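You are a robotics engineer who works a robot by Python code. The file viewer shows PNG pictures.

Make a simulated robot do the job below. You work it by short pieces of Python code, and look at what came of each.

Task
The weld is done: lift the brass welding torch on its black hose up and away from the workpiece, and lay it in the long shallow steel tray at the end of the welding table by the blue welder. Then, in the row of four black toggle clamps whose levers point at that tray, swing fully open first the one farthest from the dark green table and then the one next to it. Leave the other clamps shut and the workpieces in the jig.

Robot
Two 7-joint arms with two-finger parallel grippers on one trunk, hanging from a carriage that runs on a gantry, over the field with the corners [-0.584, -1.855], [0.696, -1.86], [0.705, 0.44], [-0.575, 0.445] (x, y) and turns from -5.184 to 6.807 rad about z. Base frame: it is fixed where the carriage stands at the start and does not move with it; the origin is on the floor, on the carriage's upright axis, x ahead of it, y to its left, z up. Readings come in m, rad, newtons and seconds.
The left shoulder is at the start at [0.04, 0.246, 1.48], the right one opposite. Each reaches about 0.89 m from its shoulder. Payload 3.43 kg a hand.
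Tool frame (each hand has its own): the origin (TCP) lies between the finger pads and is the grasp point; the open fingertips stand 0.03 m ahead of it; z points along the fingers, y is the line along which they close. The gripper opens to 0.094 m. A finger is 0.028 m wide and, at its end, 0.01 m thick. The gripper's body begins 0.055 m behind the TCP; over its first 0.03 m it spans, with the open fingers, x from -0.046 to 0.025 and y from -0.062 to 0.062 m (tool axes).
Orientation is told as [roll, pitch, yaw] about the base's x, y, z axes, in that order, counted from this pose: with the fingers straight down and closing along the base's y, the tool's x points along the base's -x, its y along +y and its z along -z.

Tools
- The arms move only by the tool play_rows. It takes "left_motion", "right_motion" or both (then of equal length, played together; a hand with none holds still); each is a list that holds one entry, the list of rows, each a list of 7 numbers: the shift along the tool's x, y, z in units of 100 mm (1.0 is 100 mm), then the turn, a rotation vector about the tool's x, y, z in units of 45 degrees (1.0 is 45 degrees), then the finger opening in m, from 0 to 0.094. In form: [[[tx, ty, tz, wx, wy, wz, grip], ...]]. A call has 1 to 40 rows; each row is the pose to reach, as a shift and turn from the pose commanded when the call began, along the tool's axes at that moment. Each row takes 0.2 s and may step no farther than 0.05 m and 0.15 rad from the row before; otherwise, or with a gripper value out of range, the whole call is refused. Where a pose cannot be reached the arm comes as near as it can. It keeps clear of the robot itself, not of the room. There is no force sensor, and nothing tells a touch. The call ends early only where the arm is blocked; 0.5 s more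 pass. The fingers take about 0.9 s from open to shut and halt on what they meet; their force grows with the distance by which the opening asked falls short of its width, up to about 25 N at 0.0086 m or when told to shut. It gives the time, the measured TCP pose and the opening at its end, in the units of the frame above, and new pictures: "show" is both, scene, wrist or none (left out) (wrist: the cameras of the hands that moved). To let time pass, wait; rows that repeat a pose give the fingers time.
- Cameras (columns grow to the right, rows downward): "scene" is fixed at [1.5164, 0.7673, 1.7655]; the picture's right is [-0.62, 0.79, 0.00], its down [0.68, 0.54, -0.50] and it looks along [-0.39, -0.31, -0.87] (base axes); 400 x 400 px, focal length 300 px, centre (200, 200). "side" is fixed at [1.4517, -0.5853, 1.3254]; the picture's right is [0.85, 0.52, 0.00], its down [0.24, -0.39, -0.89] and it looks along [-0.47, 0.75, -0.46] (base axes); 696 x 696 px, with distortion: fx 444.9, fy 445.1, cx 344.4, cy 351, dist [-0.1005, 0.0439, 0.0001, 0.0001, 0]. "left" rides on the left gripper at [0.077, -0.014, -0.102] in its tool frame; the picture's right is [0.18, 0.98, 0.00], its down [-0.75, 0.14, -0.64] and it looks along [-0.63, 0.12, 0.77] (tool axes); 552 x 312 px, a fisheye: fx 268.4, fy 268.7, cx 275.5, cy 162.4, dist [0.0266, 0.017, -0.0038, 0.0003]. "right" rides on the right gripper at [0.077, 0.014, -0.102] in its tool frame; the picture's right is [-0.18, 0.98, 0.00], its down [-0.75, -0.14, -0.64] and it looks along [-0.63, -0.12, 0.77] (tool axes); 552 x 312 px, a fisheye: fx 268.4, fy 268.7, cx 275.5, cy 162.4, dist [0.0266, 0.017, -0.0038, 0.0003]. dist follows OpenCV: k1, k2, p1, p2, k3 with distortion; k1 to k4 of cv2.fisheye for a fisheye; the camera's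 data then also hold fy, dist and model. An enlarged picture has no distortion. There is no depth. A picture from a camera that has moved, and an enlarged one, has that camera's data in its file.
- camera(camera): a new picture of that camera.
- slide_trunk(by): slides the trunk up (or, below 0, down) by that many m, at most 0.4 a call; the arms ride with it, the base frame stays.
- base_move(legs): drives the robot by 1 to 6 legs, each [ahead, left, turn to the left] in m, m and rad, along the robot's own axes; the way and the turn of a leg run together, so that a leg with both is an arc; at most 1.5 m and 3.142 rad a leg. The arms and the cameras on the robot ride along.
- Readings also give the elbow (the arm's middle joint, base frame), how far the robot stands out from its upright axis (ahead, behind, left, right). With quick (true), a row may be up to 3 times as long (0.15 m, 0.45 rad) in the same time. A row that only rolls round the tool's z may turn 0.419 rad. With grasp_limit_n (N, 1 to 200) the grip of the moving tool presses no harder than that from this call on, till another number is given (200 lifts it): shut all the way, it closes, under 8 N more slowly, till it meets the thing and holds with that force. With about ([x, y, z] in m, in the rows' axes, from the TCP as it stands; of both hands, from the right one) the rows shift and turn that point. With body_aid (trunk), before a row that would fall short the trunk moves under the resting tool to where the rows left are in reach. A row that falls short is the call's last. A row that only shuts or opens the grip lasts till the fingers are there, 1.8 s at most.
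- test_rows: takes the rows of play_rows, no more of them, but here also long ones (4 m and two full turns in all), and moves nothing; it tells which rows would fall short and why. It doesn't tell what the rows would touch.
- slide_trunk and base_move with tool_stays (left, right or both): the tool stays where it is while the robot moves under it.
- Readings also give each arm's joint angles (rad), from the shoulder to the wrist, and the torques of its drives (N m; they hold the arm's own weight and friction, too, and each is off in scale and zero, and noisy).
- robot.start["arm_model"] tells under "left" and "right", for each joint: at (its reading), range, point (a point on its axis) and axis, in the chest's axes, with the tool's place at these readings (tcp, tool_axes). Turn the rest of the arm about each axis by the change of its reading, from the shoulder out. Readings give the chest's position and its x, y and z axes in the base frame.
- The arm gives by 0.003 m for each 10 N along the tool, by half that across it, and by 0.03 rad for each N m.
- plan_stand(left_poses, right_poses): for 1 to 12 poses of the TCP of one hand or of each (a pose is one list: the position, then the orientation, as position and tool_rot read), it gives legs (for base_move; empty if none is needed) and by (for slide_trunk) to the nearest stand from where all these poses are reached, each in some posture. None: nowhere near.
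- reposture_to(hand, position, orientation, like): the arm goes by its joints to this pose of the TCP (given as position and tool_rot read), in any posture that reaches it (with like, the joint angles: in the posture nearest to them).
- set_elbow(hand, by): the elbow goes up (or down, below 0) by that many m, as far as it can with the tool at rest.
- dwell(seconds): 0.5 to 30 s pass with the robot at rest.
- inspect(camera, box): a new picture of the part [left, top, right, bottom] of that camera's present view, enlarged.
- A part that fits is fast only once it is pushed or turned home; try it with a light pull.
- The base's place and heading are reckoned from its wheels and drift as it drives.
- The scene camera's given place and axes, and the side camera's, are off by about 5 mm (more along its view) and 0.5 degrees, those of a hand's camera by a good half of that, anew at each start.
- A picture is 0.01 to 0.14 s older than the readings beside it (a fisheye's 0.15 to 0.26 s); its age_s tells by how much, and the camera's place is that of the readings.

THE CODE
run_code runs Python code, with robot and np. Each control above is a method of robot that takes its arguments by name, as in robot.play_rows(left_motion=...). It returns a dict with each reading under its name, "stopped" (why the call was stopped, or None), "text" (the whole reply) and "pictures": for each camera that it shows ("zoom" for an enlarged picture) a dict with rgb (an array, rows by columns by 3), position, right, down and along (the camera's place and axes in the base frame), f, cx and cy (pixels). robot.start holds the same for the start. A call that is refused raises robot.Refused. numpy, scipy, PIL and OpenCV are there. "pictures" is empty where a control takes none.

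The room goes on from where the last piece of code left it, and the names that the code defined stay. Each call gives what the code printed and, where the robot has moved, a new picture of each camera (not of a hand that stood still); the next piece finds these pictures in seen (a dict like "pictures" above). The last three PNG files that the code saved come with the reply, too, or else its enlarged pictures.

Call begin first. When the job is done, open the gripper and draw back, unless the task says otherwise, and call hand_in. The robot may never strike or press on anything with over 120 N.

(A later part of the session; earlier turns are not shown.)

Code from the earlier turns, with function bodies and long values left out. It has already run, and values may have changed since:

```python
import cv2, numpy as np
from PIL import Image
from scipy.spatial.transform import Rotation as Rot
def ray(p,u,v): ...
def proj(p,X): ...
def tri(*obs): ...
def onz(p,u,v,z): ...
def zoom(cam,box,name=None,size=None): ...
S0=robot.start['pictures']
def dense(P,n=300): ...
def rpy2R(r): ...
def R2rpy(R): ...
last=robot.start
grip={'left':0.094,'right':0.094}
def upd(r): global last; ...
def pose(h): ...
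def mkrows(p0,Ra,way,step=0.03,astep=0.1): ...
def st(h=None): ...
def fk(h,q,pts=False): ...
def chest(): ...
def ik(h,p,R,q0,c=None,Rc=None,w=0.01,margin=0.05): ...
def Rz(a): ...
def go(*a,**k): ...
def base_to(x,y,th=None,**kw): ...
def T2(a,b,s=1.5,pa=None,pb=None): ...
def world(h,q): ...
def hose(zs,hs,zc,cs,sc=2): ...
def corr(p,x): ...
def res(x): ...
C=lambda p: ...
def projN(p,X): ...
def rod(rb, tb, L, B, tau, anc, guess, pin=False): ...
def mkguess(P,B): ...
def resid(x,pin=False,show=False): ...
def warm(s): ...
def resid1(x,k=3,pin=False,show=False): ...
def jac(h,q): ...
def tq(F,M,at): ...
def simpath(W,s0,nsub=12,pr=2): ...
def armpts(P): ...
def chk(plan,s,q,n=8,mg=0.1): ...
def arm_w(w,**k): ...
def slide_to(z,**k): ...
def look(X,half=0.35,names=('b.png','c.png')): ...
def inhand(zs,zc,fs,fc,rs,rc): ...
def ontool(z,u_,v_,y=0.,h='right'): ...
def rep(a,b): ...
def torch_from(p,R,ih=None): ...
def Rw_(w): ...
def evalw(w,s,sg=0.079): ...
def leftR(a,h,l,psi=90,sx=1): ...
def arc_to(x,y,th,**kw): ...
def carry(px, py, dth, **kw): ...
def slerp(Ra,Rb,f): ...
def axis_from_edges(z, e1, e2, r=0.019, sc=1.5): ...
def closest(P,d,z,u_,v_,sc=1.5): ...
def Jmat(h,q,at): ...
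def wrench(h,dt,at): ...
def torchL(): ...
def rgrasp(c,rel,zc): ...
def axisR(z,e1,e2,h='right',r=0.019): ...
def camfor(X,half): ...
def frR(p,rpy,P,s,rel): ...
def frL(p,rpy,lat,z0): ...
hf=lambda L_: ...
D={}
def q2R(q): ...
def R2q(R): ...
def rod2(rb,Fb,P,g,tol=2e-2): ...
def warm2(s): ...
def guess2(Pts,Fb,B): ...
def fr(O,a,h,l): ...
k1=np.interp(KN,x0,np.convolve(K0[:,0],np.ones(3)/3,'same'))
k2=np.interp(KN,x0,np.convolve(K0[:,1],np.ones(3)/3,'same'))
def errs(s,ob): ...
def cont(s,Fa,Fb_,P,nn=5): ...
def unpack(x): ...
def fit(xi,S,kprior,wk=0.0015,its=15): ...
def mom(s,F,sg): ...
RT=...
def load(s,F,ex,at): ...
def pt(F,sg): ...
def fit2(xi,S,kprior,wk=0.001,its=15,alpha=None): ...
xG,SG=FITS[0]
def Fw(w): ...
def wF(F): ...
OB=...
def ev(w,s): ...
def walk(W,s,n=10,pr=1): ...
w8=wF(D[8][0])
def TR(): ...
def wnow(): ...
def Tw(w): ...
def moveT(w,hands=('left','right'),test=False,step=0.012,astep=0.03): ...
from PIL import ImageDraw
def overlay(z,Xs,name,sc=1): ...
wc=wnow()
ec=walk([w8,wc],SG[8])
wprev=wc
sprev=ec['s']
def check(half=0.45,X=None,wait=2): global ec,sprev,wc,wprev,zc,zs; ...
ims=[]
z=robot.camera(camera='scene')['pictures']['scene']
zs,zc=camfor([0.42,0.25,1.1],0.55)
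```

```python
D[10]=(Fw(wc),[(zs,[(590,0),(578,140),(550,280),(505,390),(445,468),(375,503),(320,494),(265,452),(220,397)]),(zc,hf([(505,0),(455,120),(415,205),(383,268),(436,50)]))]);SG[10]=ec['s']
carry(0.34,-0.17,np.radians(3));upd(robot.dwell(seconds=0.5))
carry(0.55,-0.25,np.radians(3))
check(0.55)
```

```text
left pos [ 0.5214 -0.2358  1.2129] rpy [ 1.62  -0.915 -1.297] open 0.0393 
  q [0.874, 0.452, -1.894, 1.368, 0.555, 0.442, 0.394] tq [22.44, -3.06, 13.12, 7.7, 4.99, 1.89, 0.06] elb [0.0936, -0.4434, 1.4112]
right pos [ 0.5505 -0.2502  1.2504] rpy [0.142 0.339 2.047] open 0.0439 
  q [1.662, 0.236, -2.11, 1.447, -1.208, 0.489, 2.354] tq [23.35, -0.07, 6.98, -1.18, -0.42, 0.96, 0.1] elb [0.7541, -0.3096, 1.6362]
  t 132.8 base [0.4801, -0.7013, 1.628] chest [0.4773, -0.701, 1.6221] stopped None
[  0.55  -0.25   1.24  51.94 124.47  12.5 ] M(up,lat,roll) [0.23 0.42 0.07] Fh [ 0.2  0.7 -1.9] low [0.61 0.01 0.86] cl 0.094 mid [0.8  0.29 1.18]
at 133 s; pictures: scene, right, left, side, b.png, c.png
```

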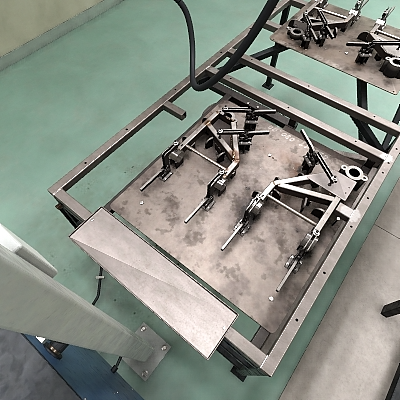

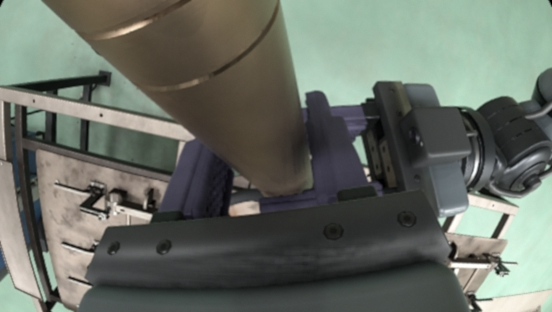

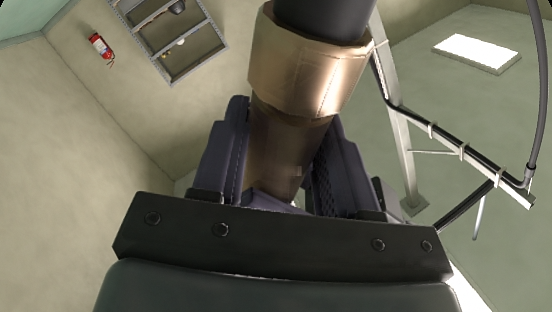

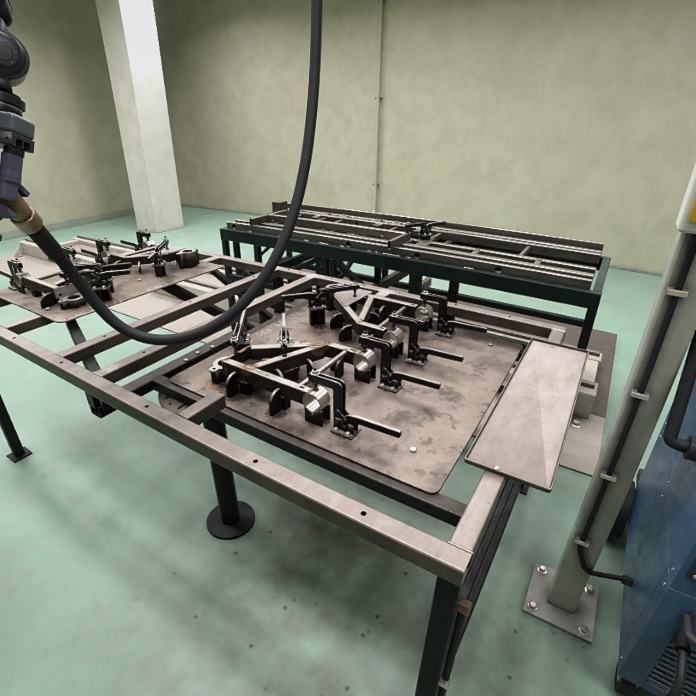

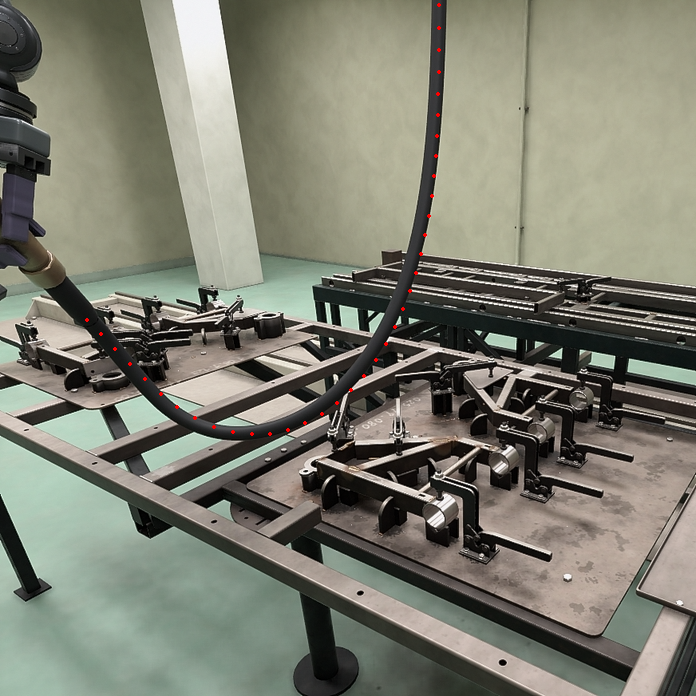

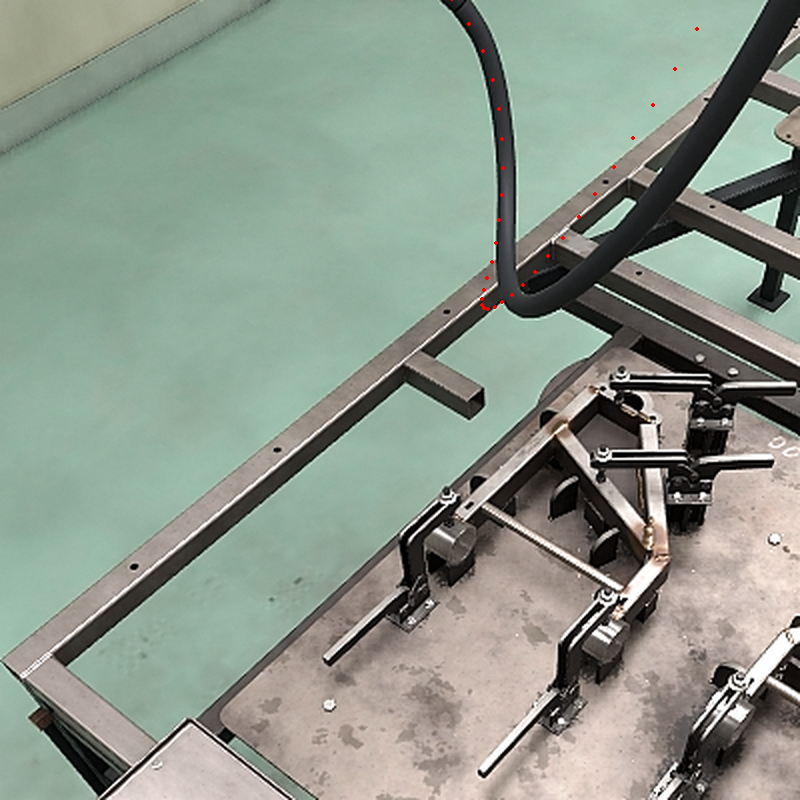

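```python
D[11]=(Fw(wc),[(zs,[(439,0),(431,150),(415,255),(390,325),(350,380),(300,418),(240,433),(190,420),(140,380)]),(zc,hf([(785,0),(730,115),(660,210),(590,275),(527,305),(508,260),(506,150),(490,60)]))]);SG[11]=ec['s']
ks=list(D)
xG,SG,rG=fit2(xG,SG,np.r_[k1,k2],its=16);PG=unpack(xG);EX=xG[25:];print(PG,EX,rG@rG)
for k in ks: print(k,np.sqrt(np.mean(errs(SG[k],D[k][1])**2)).round(4),'M(l,h,a)@0.08',D[k][0][1].T@load(SG[k],D[k][0],EX,pt(D[k][0],0.08))[1])
sprev=SG[11]
eA=walk([wc,(1.05,-0.15,1.25,45,130,5),(1.33,0.1,1.2,40,130,0),(1.39,0.35,1.12,35,120,0),(1.39,0.46,0.95,18,108,0),(1.39,0.48,0.745,0,100,0)],SG[11],pr=2)
print(eA['X'][::12].round(2).tolist())
base_to(0.69,-0.68);check(0.55)
```

```text
{'L': np.float64(1.706017545465664), 'B': np.float64(0.043108247964148035), 'C': np.float64(0.990641013674299), 'anc': array([0.7252, 0.4866, 1.9933]), 'phi': np.float64(2.3251061851326025), 'k1': array([ 1.5681,  2.5011, -1.1195, -1.9453, -3.7362, -3.488 , -3.4282,
       -2.8294, -2.2809]), 'k2': array([-5.757 , -7.414 , -8.3339, -8.1143, -4.0672, -2.4291, -1.1048,
       -0.0469,  1.6715])} [ 4.8623 12.2074  0.0906  0.2539] 0.003995546140669165
0 0.0069 M(l,h,a)@0.08 [-0.1379 -0.0023 -0.2727]
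2 0.0058 M(l,h,a)@0.08 [0.2534 0.1088 0.0266]
3 0.0039 M(l,h,a)@0.08 [0.2662 0.3162 0.1481]
4 0.0073 M(l,h,a)@0.08 [0.2259 0.3099 0.1844]
5 0.0035 M(l,h,a)@0.08 [0.2244 0.2969 0.2057]
7 0.0047 M(l,h,a)@0.08 [0.1415 0.2253 0.0397]
8 0.0065 M(l,h,a)@0.08 [0.13   0.0232 0.082 ]
9 0.003 M(l,h,a)@0.08 [0.3986 0.3397 0.3379]
10 0.0038 M(l,h,a)@0.08 [0.3264 0.332  0.2168]
11 0.0047 M(l,h,a)@0.08 [0.2527 0.512  0.0559]
[  0.8   -0.2    1.25  48.47 127.23   8.75] M(up,lat,roll) [0.53 0.81 0.15] Fh [-0.8  0.4 -2.5] low [0.81 0.09 0.86] cl 0.091 mid [0.85 0.43 1.16]
[  1.05  -0.15   1.25  45.   130.     5.  ] M(up,lat,roll) [0.68 1.03 0.14] Fh [-1.3  0.1 -2.6] low [1.01 0.16 0.87] cl 0.066 mid [0.93 0.49 1.18]
[  1.19  -0.02   1.23  42.5  130.     2.5 ] M(up,lat,roll) [0.8  1.21 0.1 ] Fh [-1.6 -0.2 -2.6] low [1.13 0.29 0.87] cl 0.100 mid [0.97 0.58 1.2 ]
[  1.33   0.1    1.2   40.   130.     0.  ] M(up,lat,roll) [ 0.85  1.38 -0.01] Fh [-2.  -0.6 -2.5] low [1.24 0.42 0.87] cl 0.169 mid [1.02 0.64 1.23]
[  1.36   0.22   1.16  37.5  125.     0.  ] M(up,lat,roll) [ 0.92  1.46 -0.11] Fh [-2.3 -0.9 -2.4] low [1.29 0.55 0.87] cl 0.204 mid [1.06 0.7  1.26]
[  1.39   0.35   1.12  35.   120.     0.  ] M(up,lat,roll) [ 0.89  1.48 -0.25] Fh [-2.8 -1.2 -2.2] low [1.33 0.66 0.87] cl 0.222 mid [1.11 0.72 1.31]
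[  1.39   0.4    1.04  26.5  114.     0.  ] M(up,lat,roll) [ 0.72  1.4  -0.37] Fh [-3.5 -1.2 -1.6] low [1.35 0.73 0.85] cl 0.248 mid [1.16 0.67 1.32]
[  1.39   0.46   0.95  18.   108.     0.  ] M(up,lat,roll) [ 0.35  1.42 -0.65] Fh [-4.5 -1.5 -0.3] low [1.36 0.78 0.84] cl 0.241 mid [1.17 0.64 1.31]
[  1.39   0.47   0.85   9.   104.     0.  ] M(up,lat,roll) [-0.1   1.64 -1.  ] Fh [-5.3 -1.9  1.2] low [1.35 0.78 0.8 ] cl 0.223 mid [1.16 0.64 1.3 ]
[  1.39   0.48   0.74   0.   100.     0.  ] M(up,lat,roll) [-0.7   1.99 -1.35] Fh [-6.2 -2.3  2.9] low [1.35 0.7  0.74] cl 0.218 mid [1.15 0.64 1.29]
[[1.36, 0.68, 0.74], [1.36, 0.78, 0.75], [1.41, 0.85, 0.8], [1.44, 0.85, 0.89], [1.42, 0.8, 0.98], [1.37, 0.75, 1.06], [1.31, 0.71, 1.13], [1.24, 0.68, 1.19], [1.17, 0.65, 1.27], [1.1, 0.63, 1.34], [1.03, 0.6, 1.41], [0.97, 0.58, 1.49], [0.91, 0.56, 1.57], [0.86, 0.54, 1.66], [0.8, 0.52, 1.74], [0.76, 0.5, 1.84], [0.73, 0.49, 1.93]]
left pos [ 0.7277 -0.2138  1.2123] rpy [ 1.611 -0.921 -1.283] open 0.0393 
  q [0.874, 0.456, -1.894, 1.375, 0.552, 0.431, 0.394] tq [21.2, -2.45, 12.33, 7.52, 4.76, 1.81, -0.17] elb [0.3016, -0.4239, 1.4107]
right pos [ 0.7576 -0.2279  1.2507] rpy [0.15  0.335 2.057] open 0.0439 
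  q [1.66, 0.236, -2.11, 1.443, -1.204, 0.49, 2.346] tq [24.16, 0.29, 7.15, -1.59, -0.52, 0.92, 0.19] elb [0.9624, -0.2872, 1.6359]
  t 136.9 base [0.6832, -0.6792, 1.622] chest [0.6841, -0.6807, 1.6225] stopped None
[  0.76  -0.23   1.25  51.66 125.4   13.15] M(up,lat,roll) [0.37 0.72 0.03] Fh [-0.7  0.7 -2.2] low [0.78 0.05 0.85] cl 0.106 mid [0.84 0.38 1.17]
at 137 s; pictures: scene, right, left, side, b.png, c.png
```

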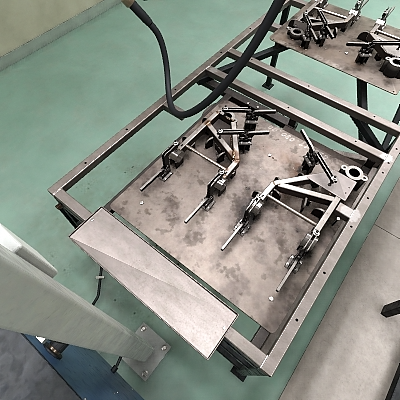

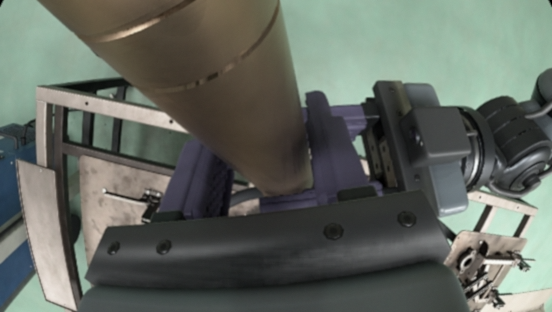

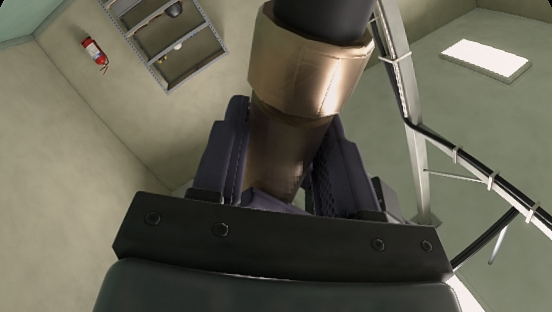

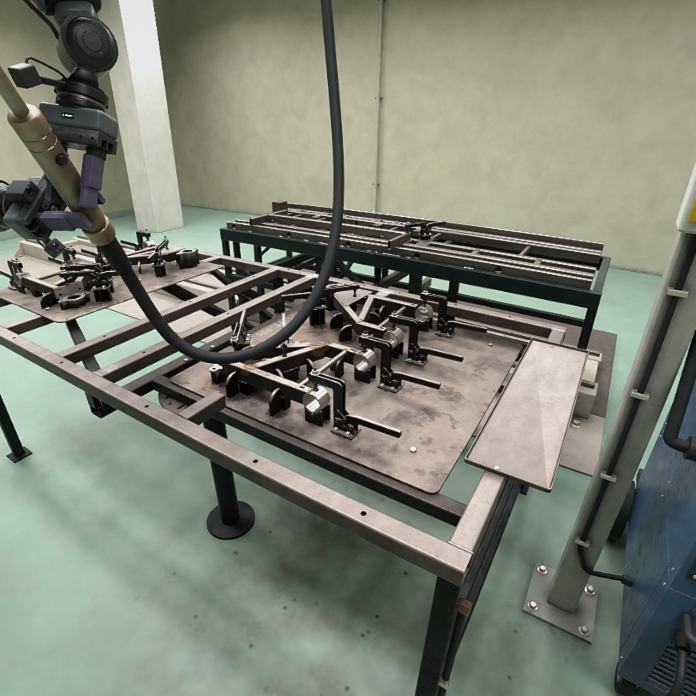

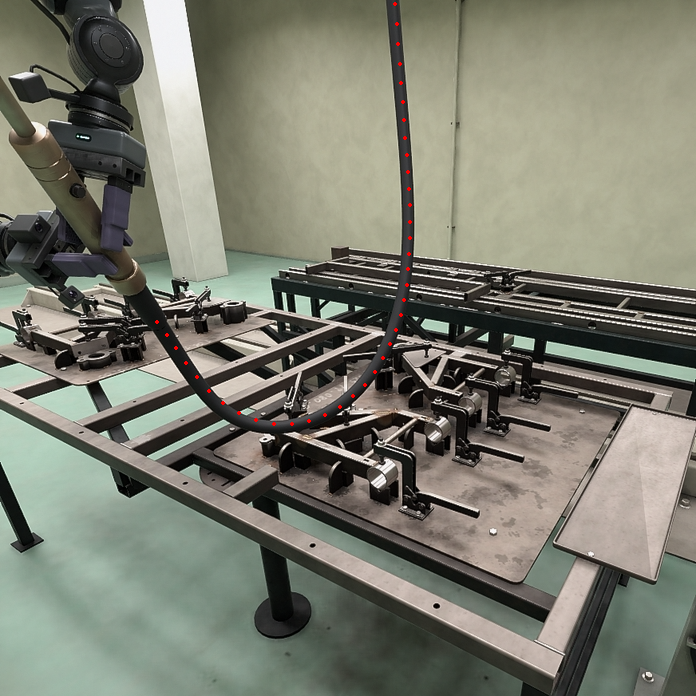

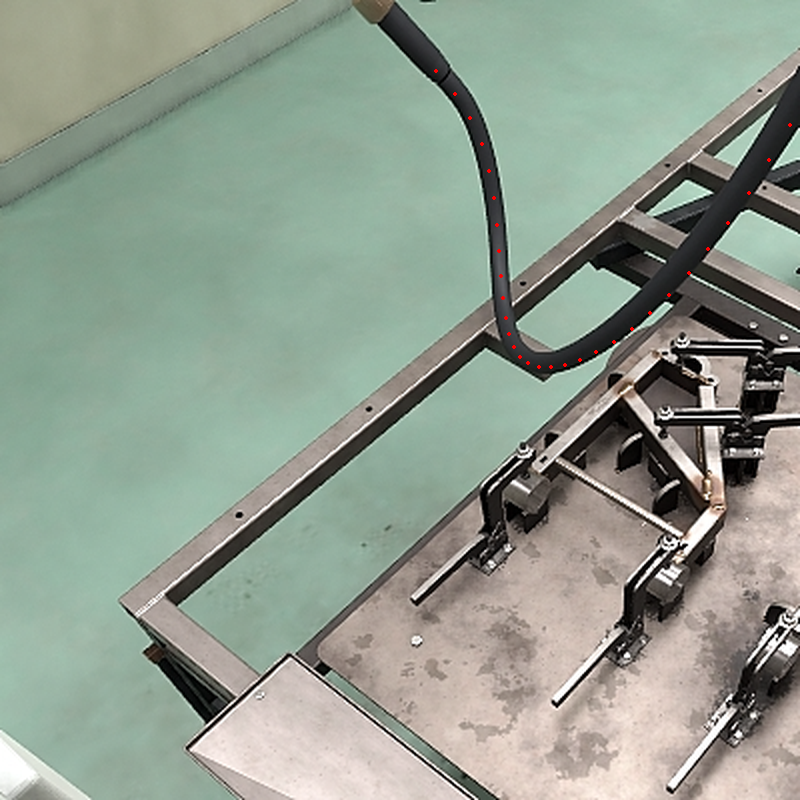

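```python
D[12]=(Fw(wc),[(zs,[(393,0),(405,150),(406,260),(394,330),(365,382),(325,414),(275,425),(235,415),(195,380)]),(zc,hf([(795,100),(735,195),(670,285),(600,343),(540,362),(508,330),(497,230),(478,130)]))]);SG[12]=ec['s'];w12=wc.copy()
def endat(W,s,n=12):
    for a_,b_ in zip(W[:-1],W[1:]):
        for i in range(1,n+1):
            e=ev(np.array(a_)+(np.array(b_)-np.array(a_))*i/n,s)
            if e is None: return None
            s=e['s']
    return e
def scan():
  for nm,W in [('A0',[(1.3,0.1,1.2,45,130,0),(1.39,0.48,0.745,0,100,0)]),
    ('A-90',[(1.3,0.1,1.2,45,130,-60),(1.39,0.48,0.745,0,100,-90)]),
    ('A-180',[(1.05,-0.15,1.25,50,130,-70),(1.3,0.1,1.2,45,130,-110),(1.39,0.48,0.745,0,90,-180)]),
    ('B0',[(1.05,-0.15,1.25,45,205,0),(1.33,0.1,1.2,40,235,0),(1.39,0.3,1.12,35,255,0),(1.37,0.40,0.745,0,265,0)]),
    ('B0 y.33',[(1.05,-0.15,1.25,45,205,0),(1.33,0.1,1.2,40,235,0),(1.39,0.3,1.12,35,255,0),(1.36,0.30,0.745,0,262,0)]),
    ('B-45',[(1.05,-0.15,1.25,45,205,0),(1.33,0.1,1.2,40,235,0),(1.39,0.3,1.12,35,255,0),(1.37,0.40,0.745,0,265,-45)])]:
    e=endat([w12]+W,SG[12])
    if e is None: print(nm,'fail');continue
    print(nm,'M',e['M'].round(2),'F',e['Fh'].round(1),'cl %.2f'%e['cl'],e['X'][:100:12].round(2).tolist())
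scan()
```

```text
A0 M [-0.7   1.99 -1.35] F [-6.2 -2.3  2.9] cl 0.22 [[1.36, 0.68, 0.75], [1.36, 0.78, 0.75], [1.41, 0.85, 0.8], [1.44, 0.85, 0.89], [1.42, 0.8, 0.98], [1.37, 0.75, 1.06], [1.31, 0.71, 1.13], [1.24, 0.68, 1.19], [1.17, 0.65, 1.27]]
A-90 fail
A-180 M [-0.68 -0.63  0.14] F [-2.5 -1.   0.5] cl 0.09 [[1.39, 0.68, 0.75], [1.36, 0.78, 0.74], [1.27, 0.83, 0.74], [1.17, 0.84, 0.76], [1.09, 0.81, 0.81], [1.03, 0.77, 0.89], [0.99, 0.74, 0.97], [0.95, 0.7, 1.06], [0.91, 0.67, 1.16]]
B0 M [-0.76 -1.26 -0.43] F [-3.7  2.   3.4] cl 0.07 [[1.35, 0.2, 0.74], [1.3, 0.11, 0.74], [1.21, 0.09, 0.74], [1.12, 0.12, 0.76], [1.06, 0.19, 0.81], [1.02, 0.25, 0.88], [0.99, 0.3, 0.96], [0.96, 0.34, 1.05], [0.93, 0.37, 1.15]]
B0 y.33 M [-0.97 -1.46 -0.51] F [-3.9  2.9  4.1] cl 0.08 [[1.33, 0.1, 0.74], [1.28, 0.02, 0.74], [1.18, 0.0, 0.74], [1.09, 0.04, 0.77], [1.04, 0.12, 0.82], [1.01, 0.18, 0.89], [0.98, 0.24, 0.97], [0.96, 0.28, 1.06], [0.93, 0.32, 1.16]]
B-45 M [ 0.55 -0.63  0.41] F [-2.9  1.2  0.7] cl 0.09 [[1.35, 0.2, 0.74], [1.31, 0.11, 0.76], [1.22, 0.07, 0.78], [1.12, 0.09, 0.8], [1.06, 0.16, 0.84], [1.01, 0.23, 0.9], [0.98, 0.3, 0.97], [0.95, 0.35, 1.05], [0.92, 0.39, 1.14]]
at 137 s; pictures: none, as the robot has not moved
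```

```python
def evF(F,s,sg=0.1):
    s2=rod2(*F,PG,warm2(s))
    if not s2.success: return None
    X=s2.sol(np.linspace(0,1,200))[:3].T;Ff,M=load(s2,F,EX,pt(F,sg))
    return dict(s=s2,X=X,M=F[1].T@M,Fh=EX[0]*s2.p,low=X[X[:,2].argmin()],cl=np.linalg.norm(X[:,None]-OB[None],axis=2).min(),F=F)
def FR(p,R): return (np.array(p)+0.2*R[:,2],R)   # R columns l,h,a ; p at along 0.088
def natural(p,R,s,sg=0.11,it=40):
    for i in range(it):
        e=evF(FR(p,R),s,sg);s=e['s'];M=e['M']
        if np.linalg.norm(M)<0.01: break
        J=np.stack([(evF(FR(p,R@Rot.from_rotvec(d*0.02).as_matrix()),s,sg)['M']-M)/0.02 for d in np.eye(3)],1)
        d=-np.linalg.solve(J,M);d*=min(1,0.15/np.linalg.norm(d));R=R@Rot.from_rotvec(d).as_matrix()
    return R,e
def desc(R):
    l_,h_,a_=R.T;return 'tilt %.0f lean-dir %.0f | h yaw %.0f elev %.0f | l yaw %.0f elev %.0f'%(np.degrees(np.arcsin(-a_[2])),np.degrees(np.arctan2(a_[1],a_[0])),np.degrees(np.arctan2(h_[1],h_[0]))%360,np.degrees(np.arcsin(h_[2])),np.degrees(np.arctan2(l_[1],l_[0]))%360,np.degrees(np.arcsin(l_[2])))
print('now',desc(D[12][0][1]))
R=D[10][0][1];s=SG[10];NAT={}
for p in [(0.22,0.03,1.25),(0.27,-0.12,1.25),(0.35,-0.25,1.25),(0.55,-0.28,1.25),(0.76,-0.28,1.25),(1.0,-0.22,1.25),(1.2,-0.08,1.25),(1.33,0.1,1.22),(1.39,0.3,1.18),(1.39,0.42,1.08),(1.39,0.48,0.95)]:
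    R,e=natural(p,R,s);s=e['s'];NAT[p]=(R,s);print(p,desc(R),'low',e['low'].round(2),'cl %.2f'%e['cl'],e['M'].round(2))
```

```text
now tilt 52 lean-dir 125 | h yaw 109 elev 37 | l yaw 205 elev 8
(0.22, 0.03, 1.25) tilt 23 lean-dir 123 | h yaw 50 elev 35 | l yaw 187 elev 46 low [0.25 0.31 0.91] cl 0.21 [ 0. -0.  0.]
(0.27, -0.12, 1.25) tilt 17 lean-dir 126 | h yaw 50 elev 38 | l yaw 196 elev 47 low [0.28 0.2  0.94] cl 0.24 [-0.  0. -0.]
(0.35, -0.25, 1.25) tilt 13 lean-dir 130 | h yaw 51 elev 40 | l yaw 206 elev 47 low [0.32 0.1  0.96] cl 0.25 [-0.  0. -0.]
(0.55, -0.28, 1.25) tilt 13 lean-dir 146 | h yaw 66 elev 38 | l yaw 221 elev 49 low [0.43 0.03 0.95] cl 0.22 [ 0. -0. -0.]
(0.76, -0.28, 1.25) tilt 13 lean-dir 162 | h yaw 82 elev 37 | l yaw 236 elev 50 low [ 0.56 -0.01  0.95] cl 0.22 [ 0. -0. -0.]
(1.0, -0.22, 1.25) tilt 13 lean-dir 179 | h yaw 99 elev 37 | l yaw 254 elev 51 low [ 0.73 -0.02  0.95] cl 0.24 [0.01 0.   0.  ]
(1.2, -0.08, 1.25) tilt 13 lean-dir -163 | h yaw 118 elev 36 | l yaw 271 elev 50 low [0.88 0.02 0.95] cl 0.17 [0. 0. 0.]
(1.33, 0.1, 1.22) tilt 12 lean-dir -147 | h yaw 133 elev 38 | l yaw 288 elev 49 low [0.99 0.11 0.93] cl 0.14 [ 0. -0. -0.]
(1.39, 0.3, 1.18) tilt 11 lean-dir -132 | h yaw 147 elev 40 | l yaw 305 elev 47 low [1.05 0.22 0.9 ] cl 0.15 [ 0. -0. -0.]
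(1.39, 0.42, 1.08) tilt 7 lean-dir -125 | h yaw 153 elev 49 | l yaw 319 elev 40 low [1.05 0.28 0.85] cl 0.09 [-0.  0. -0.]
(1.39, 0.48, 0.95) tilt -1 lean-dir -123 | h yaw 144 elev 61 | l yaw 327 elev 29 low [1.03 0.3  0.81] cl 0.04 [-0.01  0.   -0.  ]
at 137 s; pictures: none, as the robot has not moved
```

```python
def evw(w,s,sg):
    return evF(Fw(w),s,sg)
def goto_w(w0,w1,s,sg,n=8):
    for i in range(1,n+1):
        e=evw(np.array(w0)+(np.array(w1)-np.array(w0))*i/n,s,sg)
        if e is None: return None
        s=e['s']
    return e
def optw(w,s,sg,free,lo,hi,wt=(1/0.28,1/0.6,1/0.6),reg=0.004):
    w=np.array(w,float);w0=w.copy();e=evw(w,s,sg)
    for it in range(25):
        r=np.r_[e['M']*wt,(w-w0)[free]*reg]
        J=[]
        for i in free:
            e2=evw(w+np.eye(6)[i],e['s'],sg)
            if e2 is None: return w,e
            J.append(np.r_[e2['M']*wt,(w+np.eye(6)[i]-w0)[free]*reg]-r)
        d=-np.linalg.lstsq(np.array(J).T,r,rcond=None)[0];d*=min(1,5/np.abs(d).max());wn=w.copy();wn[free]=np.clip(w[free]+d,lo,hi)
        e2=evw(wn,e['s'],sg)
        if e2 is None or np.abs(wn-w).max()<0.3: break
        w,e=wn,e2
    return w,e
for sg_ in(0.1,0.125):
  w=w12.copy();e=evw(w,SG[12],sg_);print('sg',sg_)
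  for p,roll in [((0.76,-0.25,1.27),10),((0.76,-0.25,1.27),-20),((0.76,-0.25,1.27),-50),((0.76,-0.25,1.27),-80),((0.9,-0.22,1.27),-100),((1.1,-0.12,1.27),-120),((1.28,0.05,1.25),-140),((1.38,0.25,1.2),-160),((1.39,0.4,1.1),-175),((1.39,0.46,0.98),-180),((1.39,0.48,0.86),-180)]:
    w1=np.r_[p,w[3],w[4],roll];e=goto_w(w,w1,e['s'],sg_)
    w,e=optw(w1,e['s'],sg_,[3,4],[0,80],[85,150]);print(w.round(2),'M',e['M'].round(2),'low',e['low'].round(2),'cl %.2f'%e['cl'])
```

```text
sg 0.1
[  0.76  -0.25   1.27  52.05 150.    10.  ] M [0.12 0.54 0.15] low [0.69 0.02 0.87] cl 0.18
[  0.76  -0.25   1.27  64.06 150.   -20.  ] M [-0.04  0.7   0.24] low [0.68 0.02 0.86] cl 0.15
[  0.76  -0.25   1.27  85.   150.   -50.  ] M [-0.3   0.35  0.16] low [ 0.69 -0.04  0.85] cl 0.15
[  0.76  -0.25   1.27  85.   150.   -80.  ] M [-0.28  0.35  0.3 ] low [ 0.62 -0.09  0.86] cl 0.18
[   0.9    -0.22    1.27   85.    135.08 -100.  ] M [-0.33  0.38  0.26] low [ 0.74 -0.06  0.86] cl 0.18
[   1.1    -0.12    1.27   85.    124.79 -120.  ] M [-0.38  0.36  0.21] low [0.92 0.02 0.85] cl 0.12
[   1.28    0.05    1.25   85.    124.79 -140.  ] M [-0.39  0.24  0.22] low [1.08 0.13 0.84] cl 0.07
[   1.38    0.25    1.2    85.    128.39 -160.  ] M [-0.32  0.04  0.27] low [1.18 0.26 0.8 ] cl 0.11
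[   1.39    0.4     1.1    83.72  140.45 -175.  ] M [-0.07 -0.24  0.42] low [1.22 0.35 0.74] cl 0.06
[   1.39    0.46    0.98   64.95  145.12 -180.  ] M [-0.07 -0.27  0.5 ] low [1.16 0.46 0.67] cl 0.06
[   1.39    0.48    0.86   46.35  144.02 -180.  ] M [-0.08 -0.29  0.56] low [1.11 0.55 0.62] cl 0.07
sg 0.125
[  0.76  -0.25   1.27  36.04 150.    10.  ] M [0.1  0.6  0.36] low [0.65 0.08 0.9 ] cl 0.16
[  0.76  -0.25   1.27  62.76 150.   -20.  ] M [-0.18  0.68  0.26] low [0.67 0.03 0.86] cl 0.15
[  0.76  -0.25   1.27  85.   150.   -50.  ] M [-0.33  0.36  0.16] low [ 0.69 -0.04  0.85] cl 0.15
[  0.76  -0.25   1.27  85.   142.9  -80.  ] M [-0.32  0.36  0.27] low [ 0.63 -0.07  0.86] cl 0.16
[   0.9    -0.22    1.27   85.    123.46 -100.  ] M [-0.36  0.39  0.2 ] low [ 0.77 -0.03  0.85] cl 0.17
[   1.1    -0.12    1.27   85.    117.19 -120.  ] M [-0.4   0.37  0.17] low [0.94 0.03 0.85] cl 0.10
[   1.28    0.05    1.25   85.    121.6  -140.  ] M [-0.39  0.26  0.2 ] low [1.08 0.13 0.84] cl 0.07
[   1.38    0.25    1.2    85.    129.43 -160.  ] M [-0.31  0.06  0.28] low [1.18 0.25 0.8 ] cl 0.12
[   1.39    0.4     1.1    83.64  139.84 -175.  ] M [-0.09 -0.22  0.42] low [1.22 0.35 0.74] cl 0.05
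[   1.39    0.46    0.98   62.17  137.36 -180.  ] M [-0.08 -0.24  0.42] low [1.16 0.5  0.67] cl 0.08
[   1.39    0.48    0.86   41.08  133.46 -180.  ] M [-0.08 -0.25  0.42] low [1.11 0.61 0.63] cl 0.01
at 137 s; pictures: none, as the robot has not moved
```

```python
def setg(h_,g,wait=0.5):
    r=upd(robot.play_rows(**{h_+'_motion':[[[0,0,0,0,0,0,g]]]}));grip[h_]=g
    if wait: upd(robot.dwell(seconds=wait))
def tqs():
    print('L',last['left_opening'],last['left_joint torques'],'R',last['right_opening'],last['right_joint torques'],np.array(last['right_position']),np.array(last['right_tool_rot']))
tqs()
setg('left',0.035);tqs()
setg('left',0.047,1);tqs()
zr=zoom('right',[130,0,430,250],'a.png',1.5)
uv=proj(S0['side'],pose('right')[0]);z3=zoom('side',[0,int(uv[1]-120),200,int(uv[1]+80)],'b.png')
```

```text
L 0.0393 [21.2, -2.45, 12.33, 7.52, 4.76, 1.81, -0.17] R 0.0439 [24.16, 0.29, 7.15, -1.59, -0.52, 0.92, 0.19] [ 0.7576 -0.2279  1.2507] [0.15  0.335 2.057]
L 0.0394 [21.52, -2.5, 12.35, 7.62, 4.9, 1.77, -0.19] R 0.0439 [23.98, 0.23, 7.12, -1.34, -0.52, 0.99, 0.22] [ 0.7576 -0.2277  1.2508] [0.152 0.335 2.057]
L 0.0492 [20.69, -0.21, 11.04, 4.02, 3.74, 0.13, -0.12] R 0.0439 [24.88, -0.36, 7.89, 0.0, -1.13, 2.67, 0.16] [ 0.7572 -0.2269  1.2489] [0.15  0.334 2.053]
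at 140 s; pictures: scene, left, side, a.png, b.png
```

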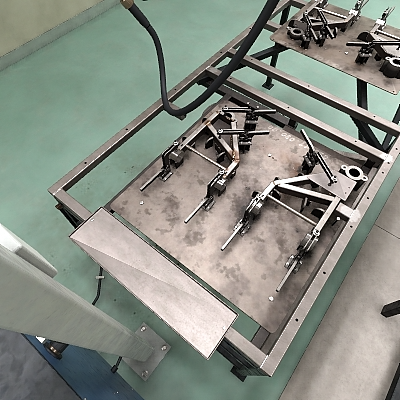

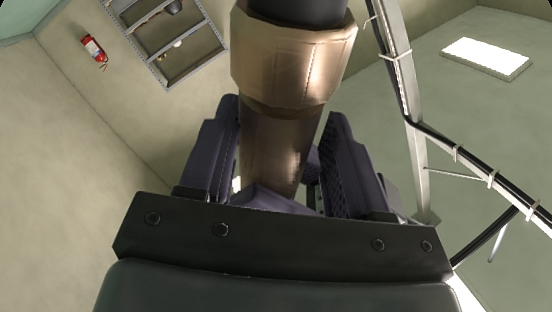

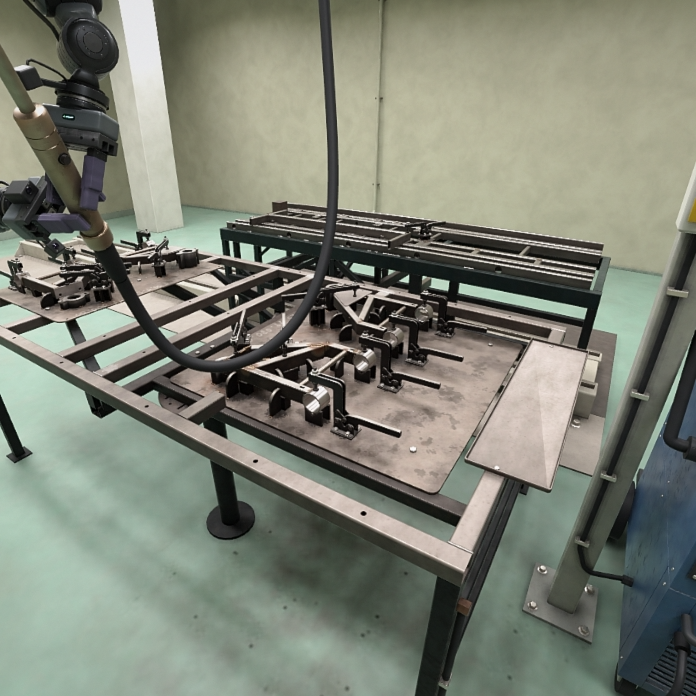

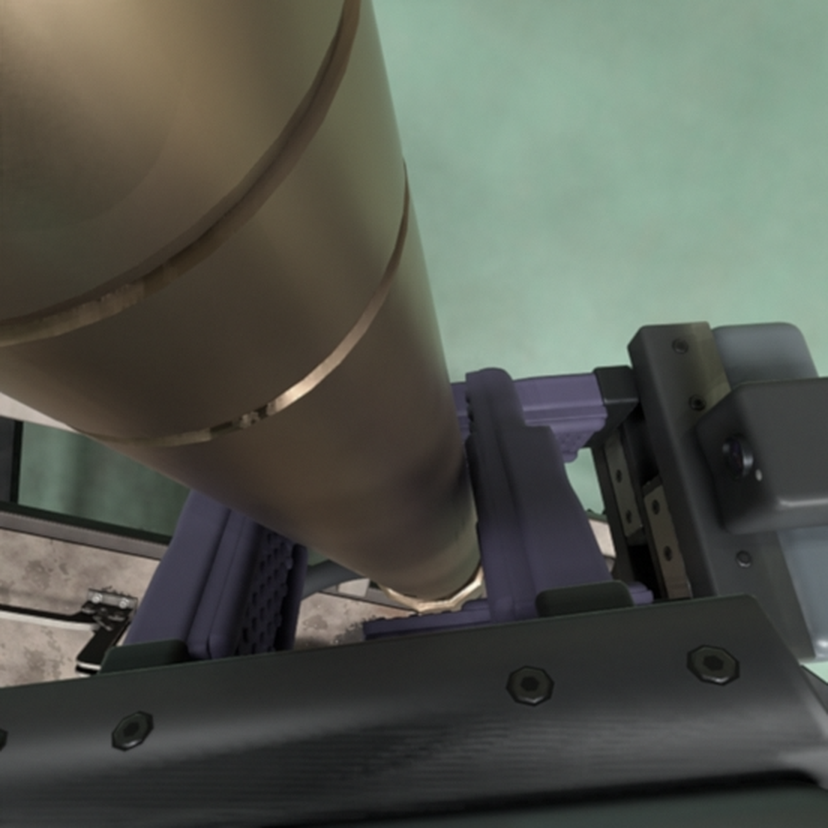

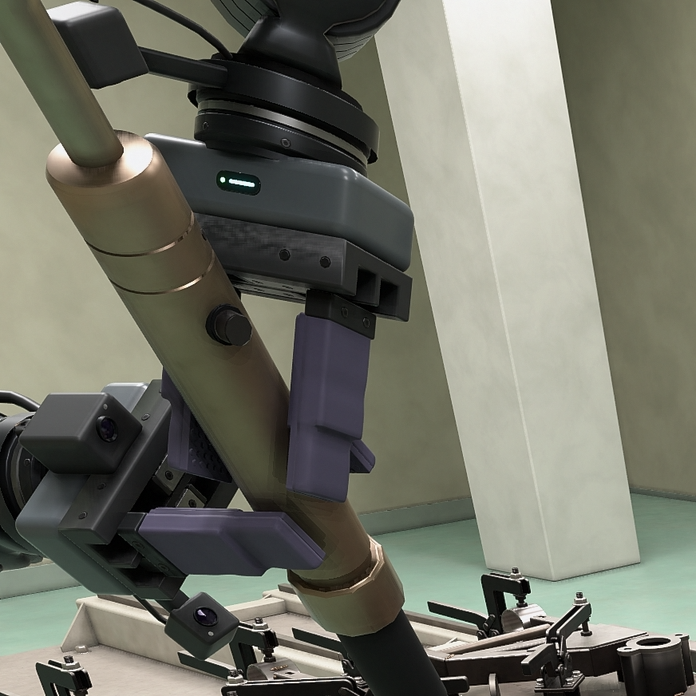

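```python
P0,d0=axisR(zr,((70,432),(370,581)),((400,150),(480,550)))
setg('left',0.056,1);tqs()
setg('left',0.066,1);tqs()
zr=zoom('right',[130,0,430,250],'a.png',1.5)
z3=zoom('side',[0,int(uv[1]-140),220,int(uv[1]+80)],'b.png')
```

```text
axis at x=0 [ 0.     -0.0024  0.0061] dir [-0.786   0.0231  0.6177] rel 38.2 lat 1.3
L 0.0571 [19.43, -0.14, 10.46, 4.15, 3.26, 0.26, -0.08] R 0.0439 [26.34, 0.0, 8.62, -0.12, -1.02, 2.54, 0.18] [ 0.7579 -0.2274  1.2488] [0.148 0.336 2.056]
L 0.0668 [18.03, 0.65, 8.8, 3.35, 2.67, 0.02, -0.11] R 0.0439 [27.44, 0.05, 9.14, -0.22, -1.13, 2.81, 0.19] [ 0.7572 -0.2275  1.2467] [0.146 0.334 2.056]
at 144 s; pictures: scene, left, side, a.png, b.png
```

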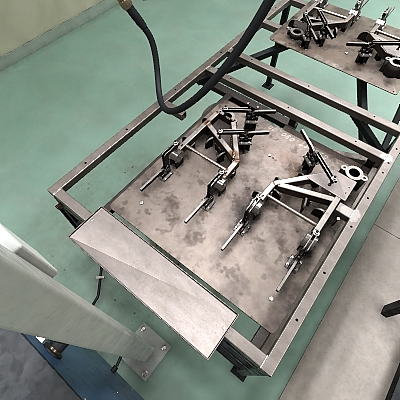

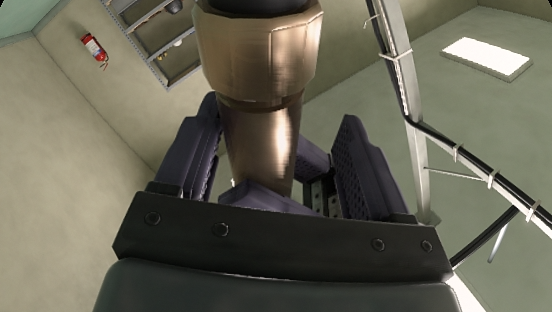

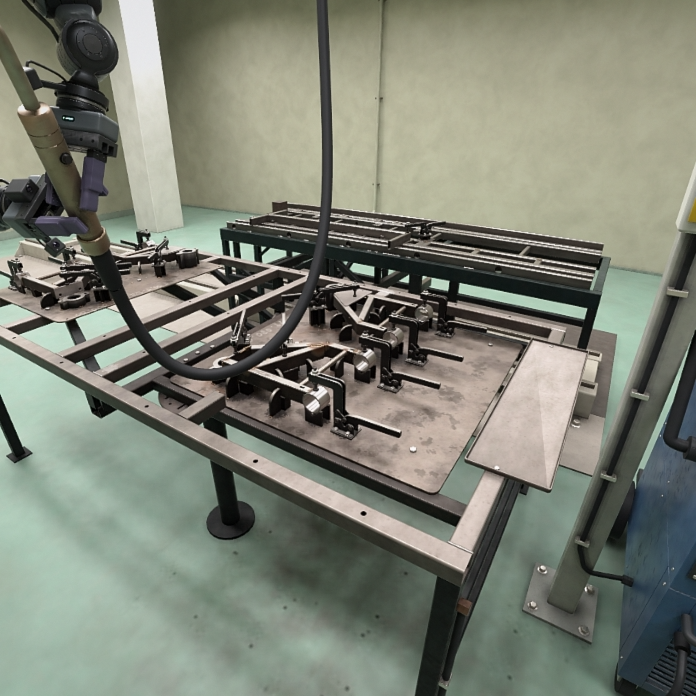

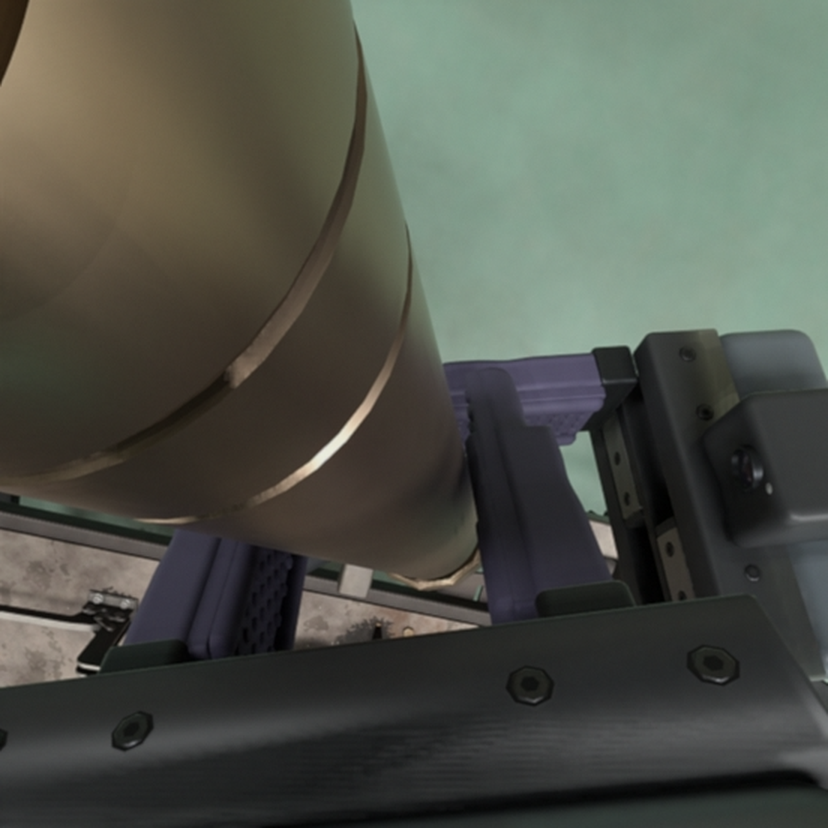

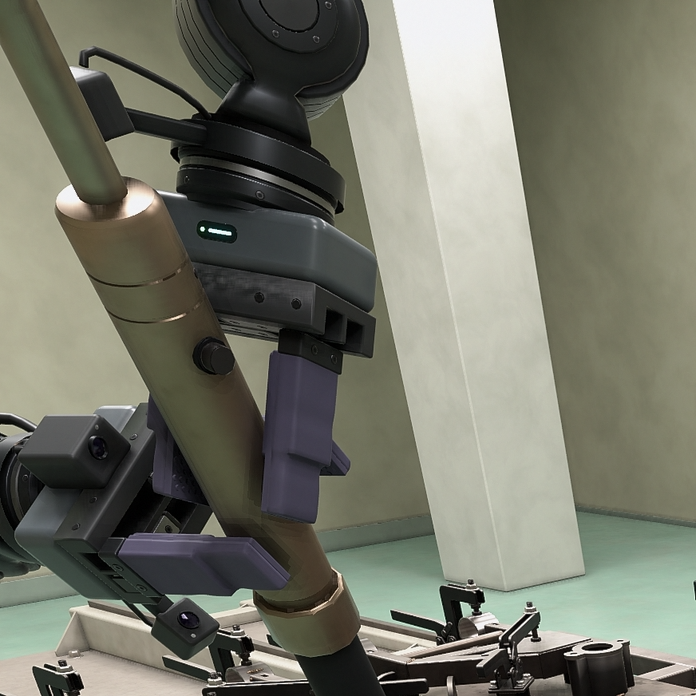

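```python
P0,d0=axisR(zr,((140,521),(395,574)),((405,225),(478,540)))
IH=dict(P=np.array([0.014,0,-0.003]),s=0.072,rel=float(np.degrees(np.arctan2(d0[2],-d0[0]))))
pr,Rr=pose('right');a_=Rr@d0;h_=np.cross(a_,Rr[:,1]);h_/=np.linalg.norm(h_);l_=np.cross(h_,a_)
F13=(pr+Rr@IH['P']+(0.288-0.072)*a_,np.stack([l_,h_,a_],1));w13=wF(F13);print(w13)
ec=walk([w12,w13],SG[12]);print('tau7 predicted',-Rr[:,2]@load(ec['s'],F13,EX,pr)[1])
zs,zc=camfor((ec['X'][45]+w13[:3])/2+[0.05,0,0],0.55);overlay(zs,[ec['X'][::4]],'b.png');overlay(zc,[ec['X'][::4]],'c.png',2)
for k in RT: print(k,'tau7 meas',RT[k][2],'pred',-RT[k][0][:,2]@load(SG[k],D[k][0],EX,np.array(RT[k][1]))[1])
```

```text
axis at x=0 [ 0.     -0.0032  0.0082] dir [-0.7308  0.0194  0.6823] rel 43.0 lat 1.1
[  0.7581  -0.2324   1.2401  61.0063 131.9495  18.5825]
[  0.76  -0.23   1.24  61.01 131.95  18.58] M(up,lat,roll) [ 0.04  0.6  -0.15] Fh [-0.7  1.1 -1.7] low [0.79 0.   0.84] cl 0.106 mid [0.83 0.35 1.17]
tau7 predicted 0.5516686624096799
3 tau7 meas -0.1 pred 0.11471674180131322
4 tau7 meas 0.05 pred 0.05998082558413937
5 tau7 meas -0.05 pred 0.02550378008314567
2 tau7 meas -0.06 pred 0.0904956461572338
at 144 s; pictures: b.png, c.png
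```

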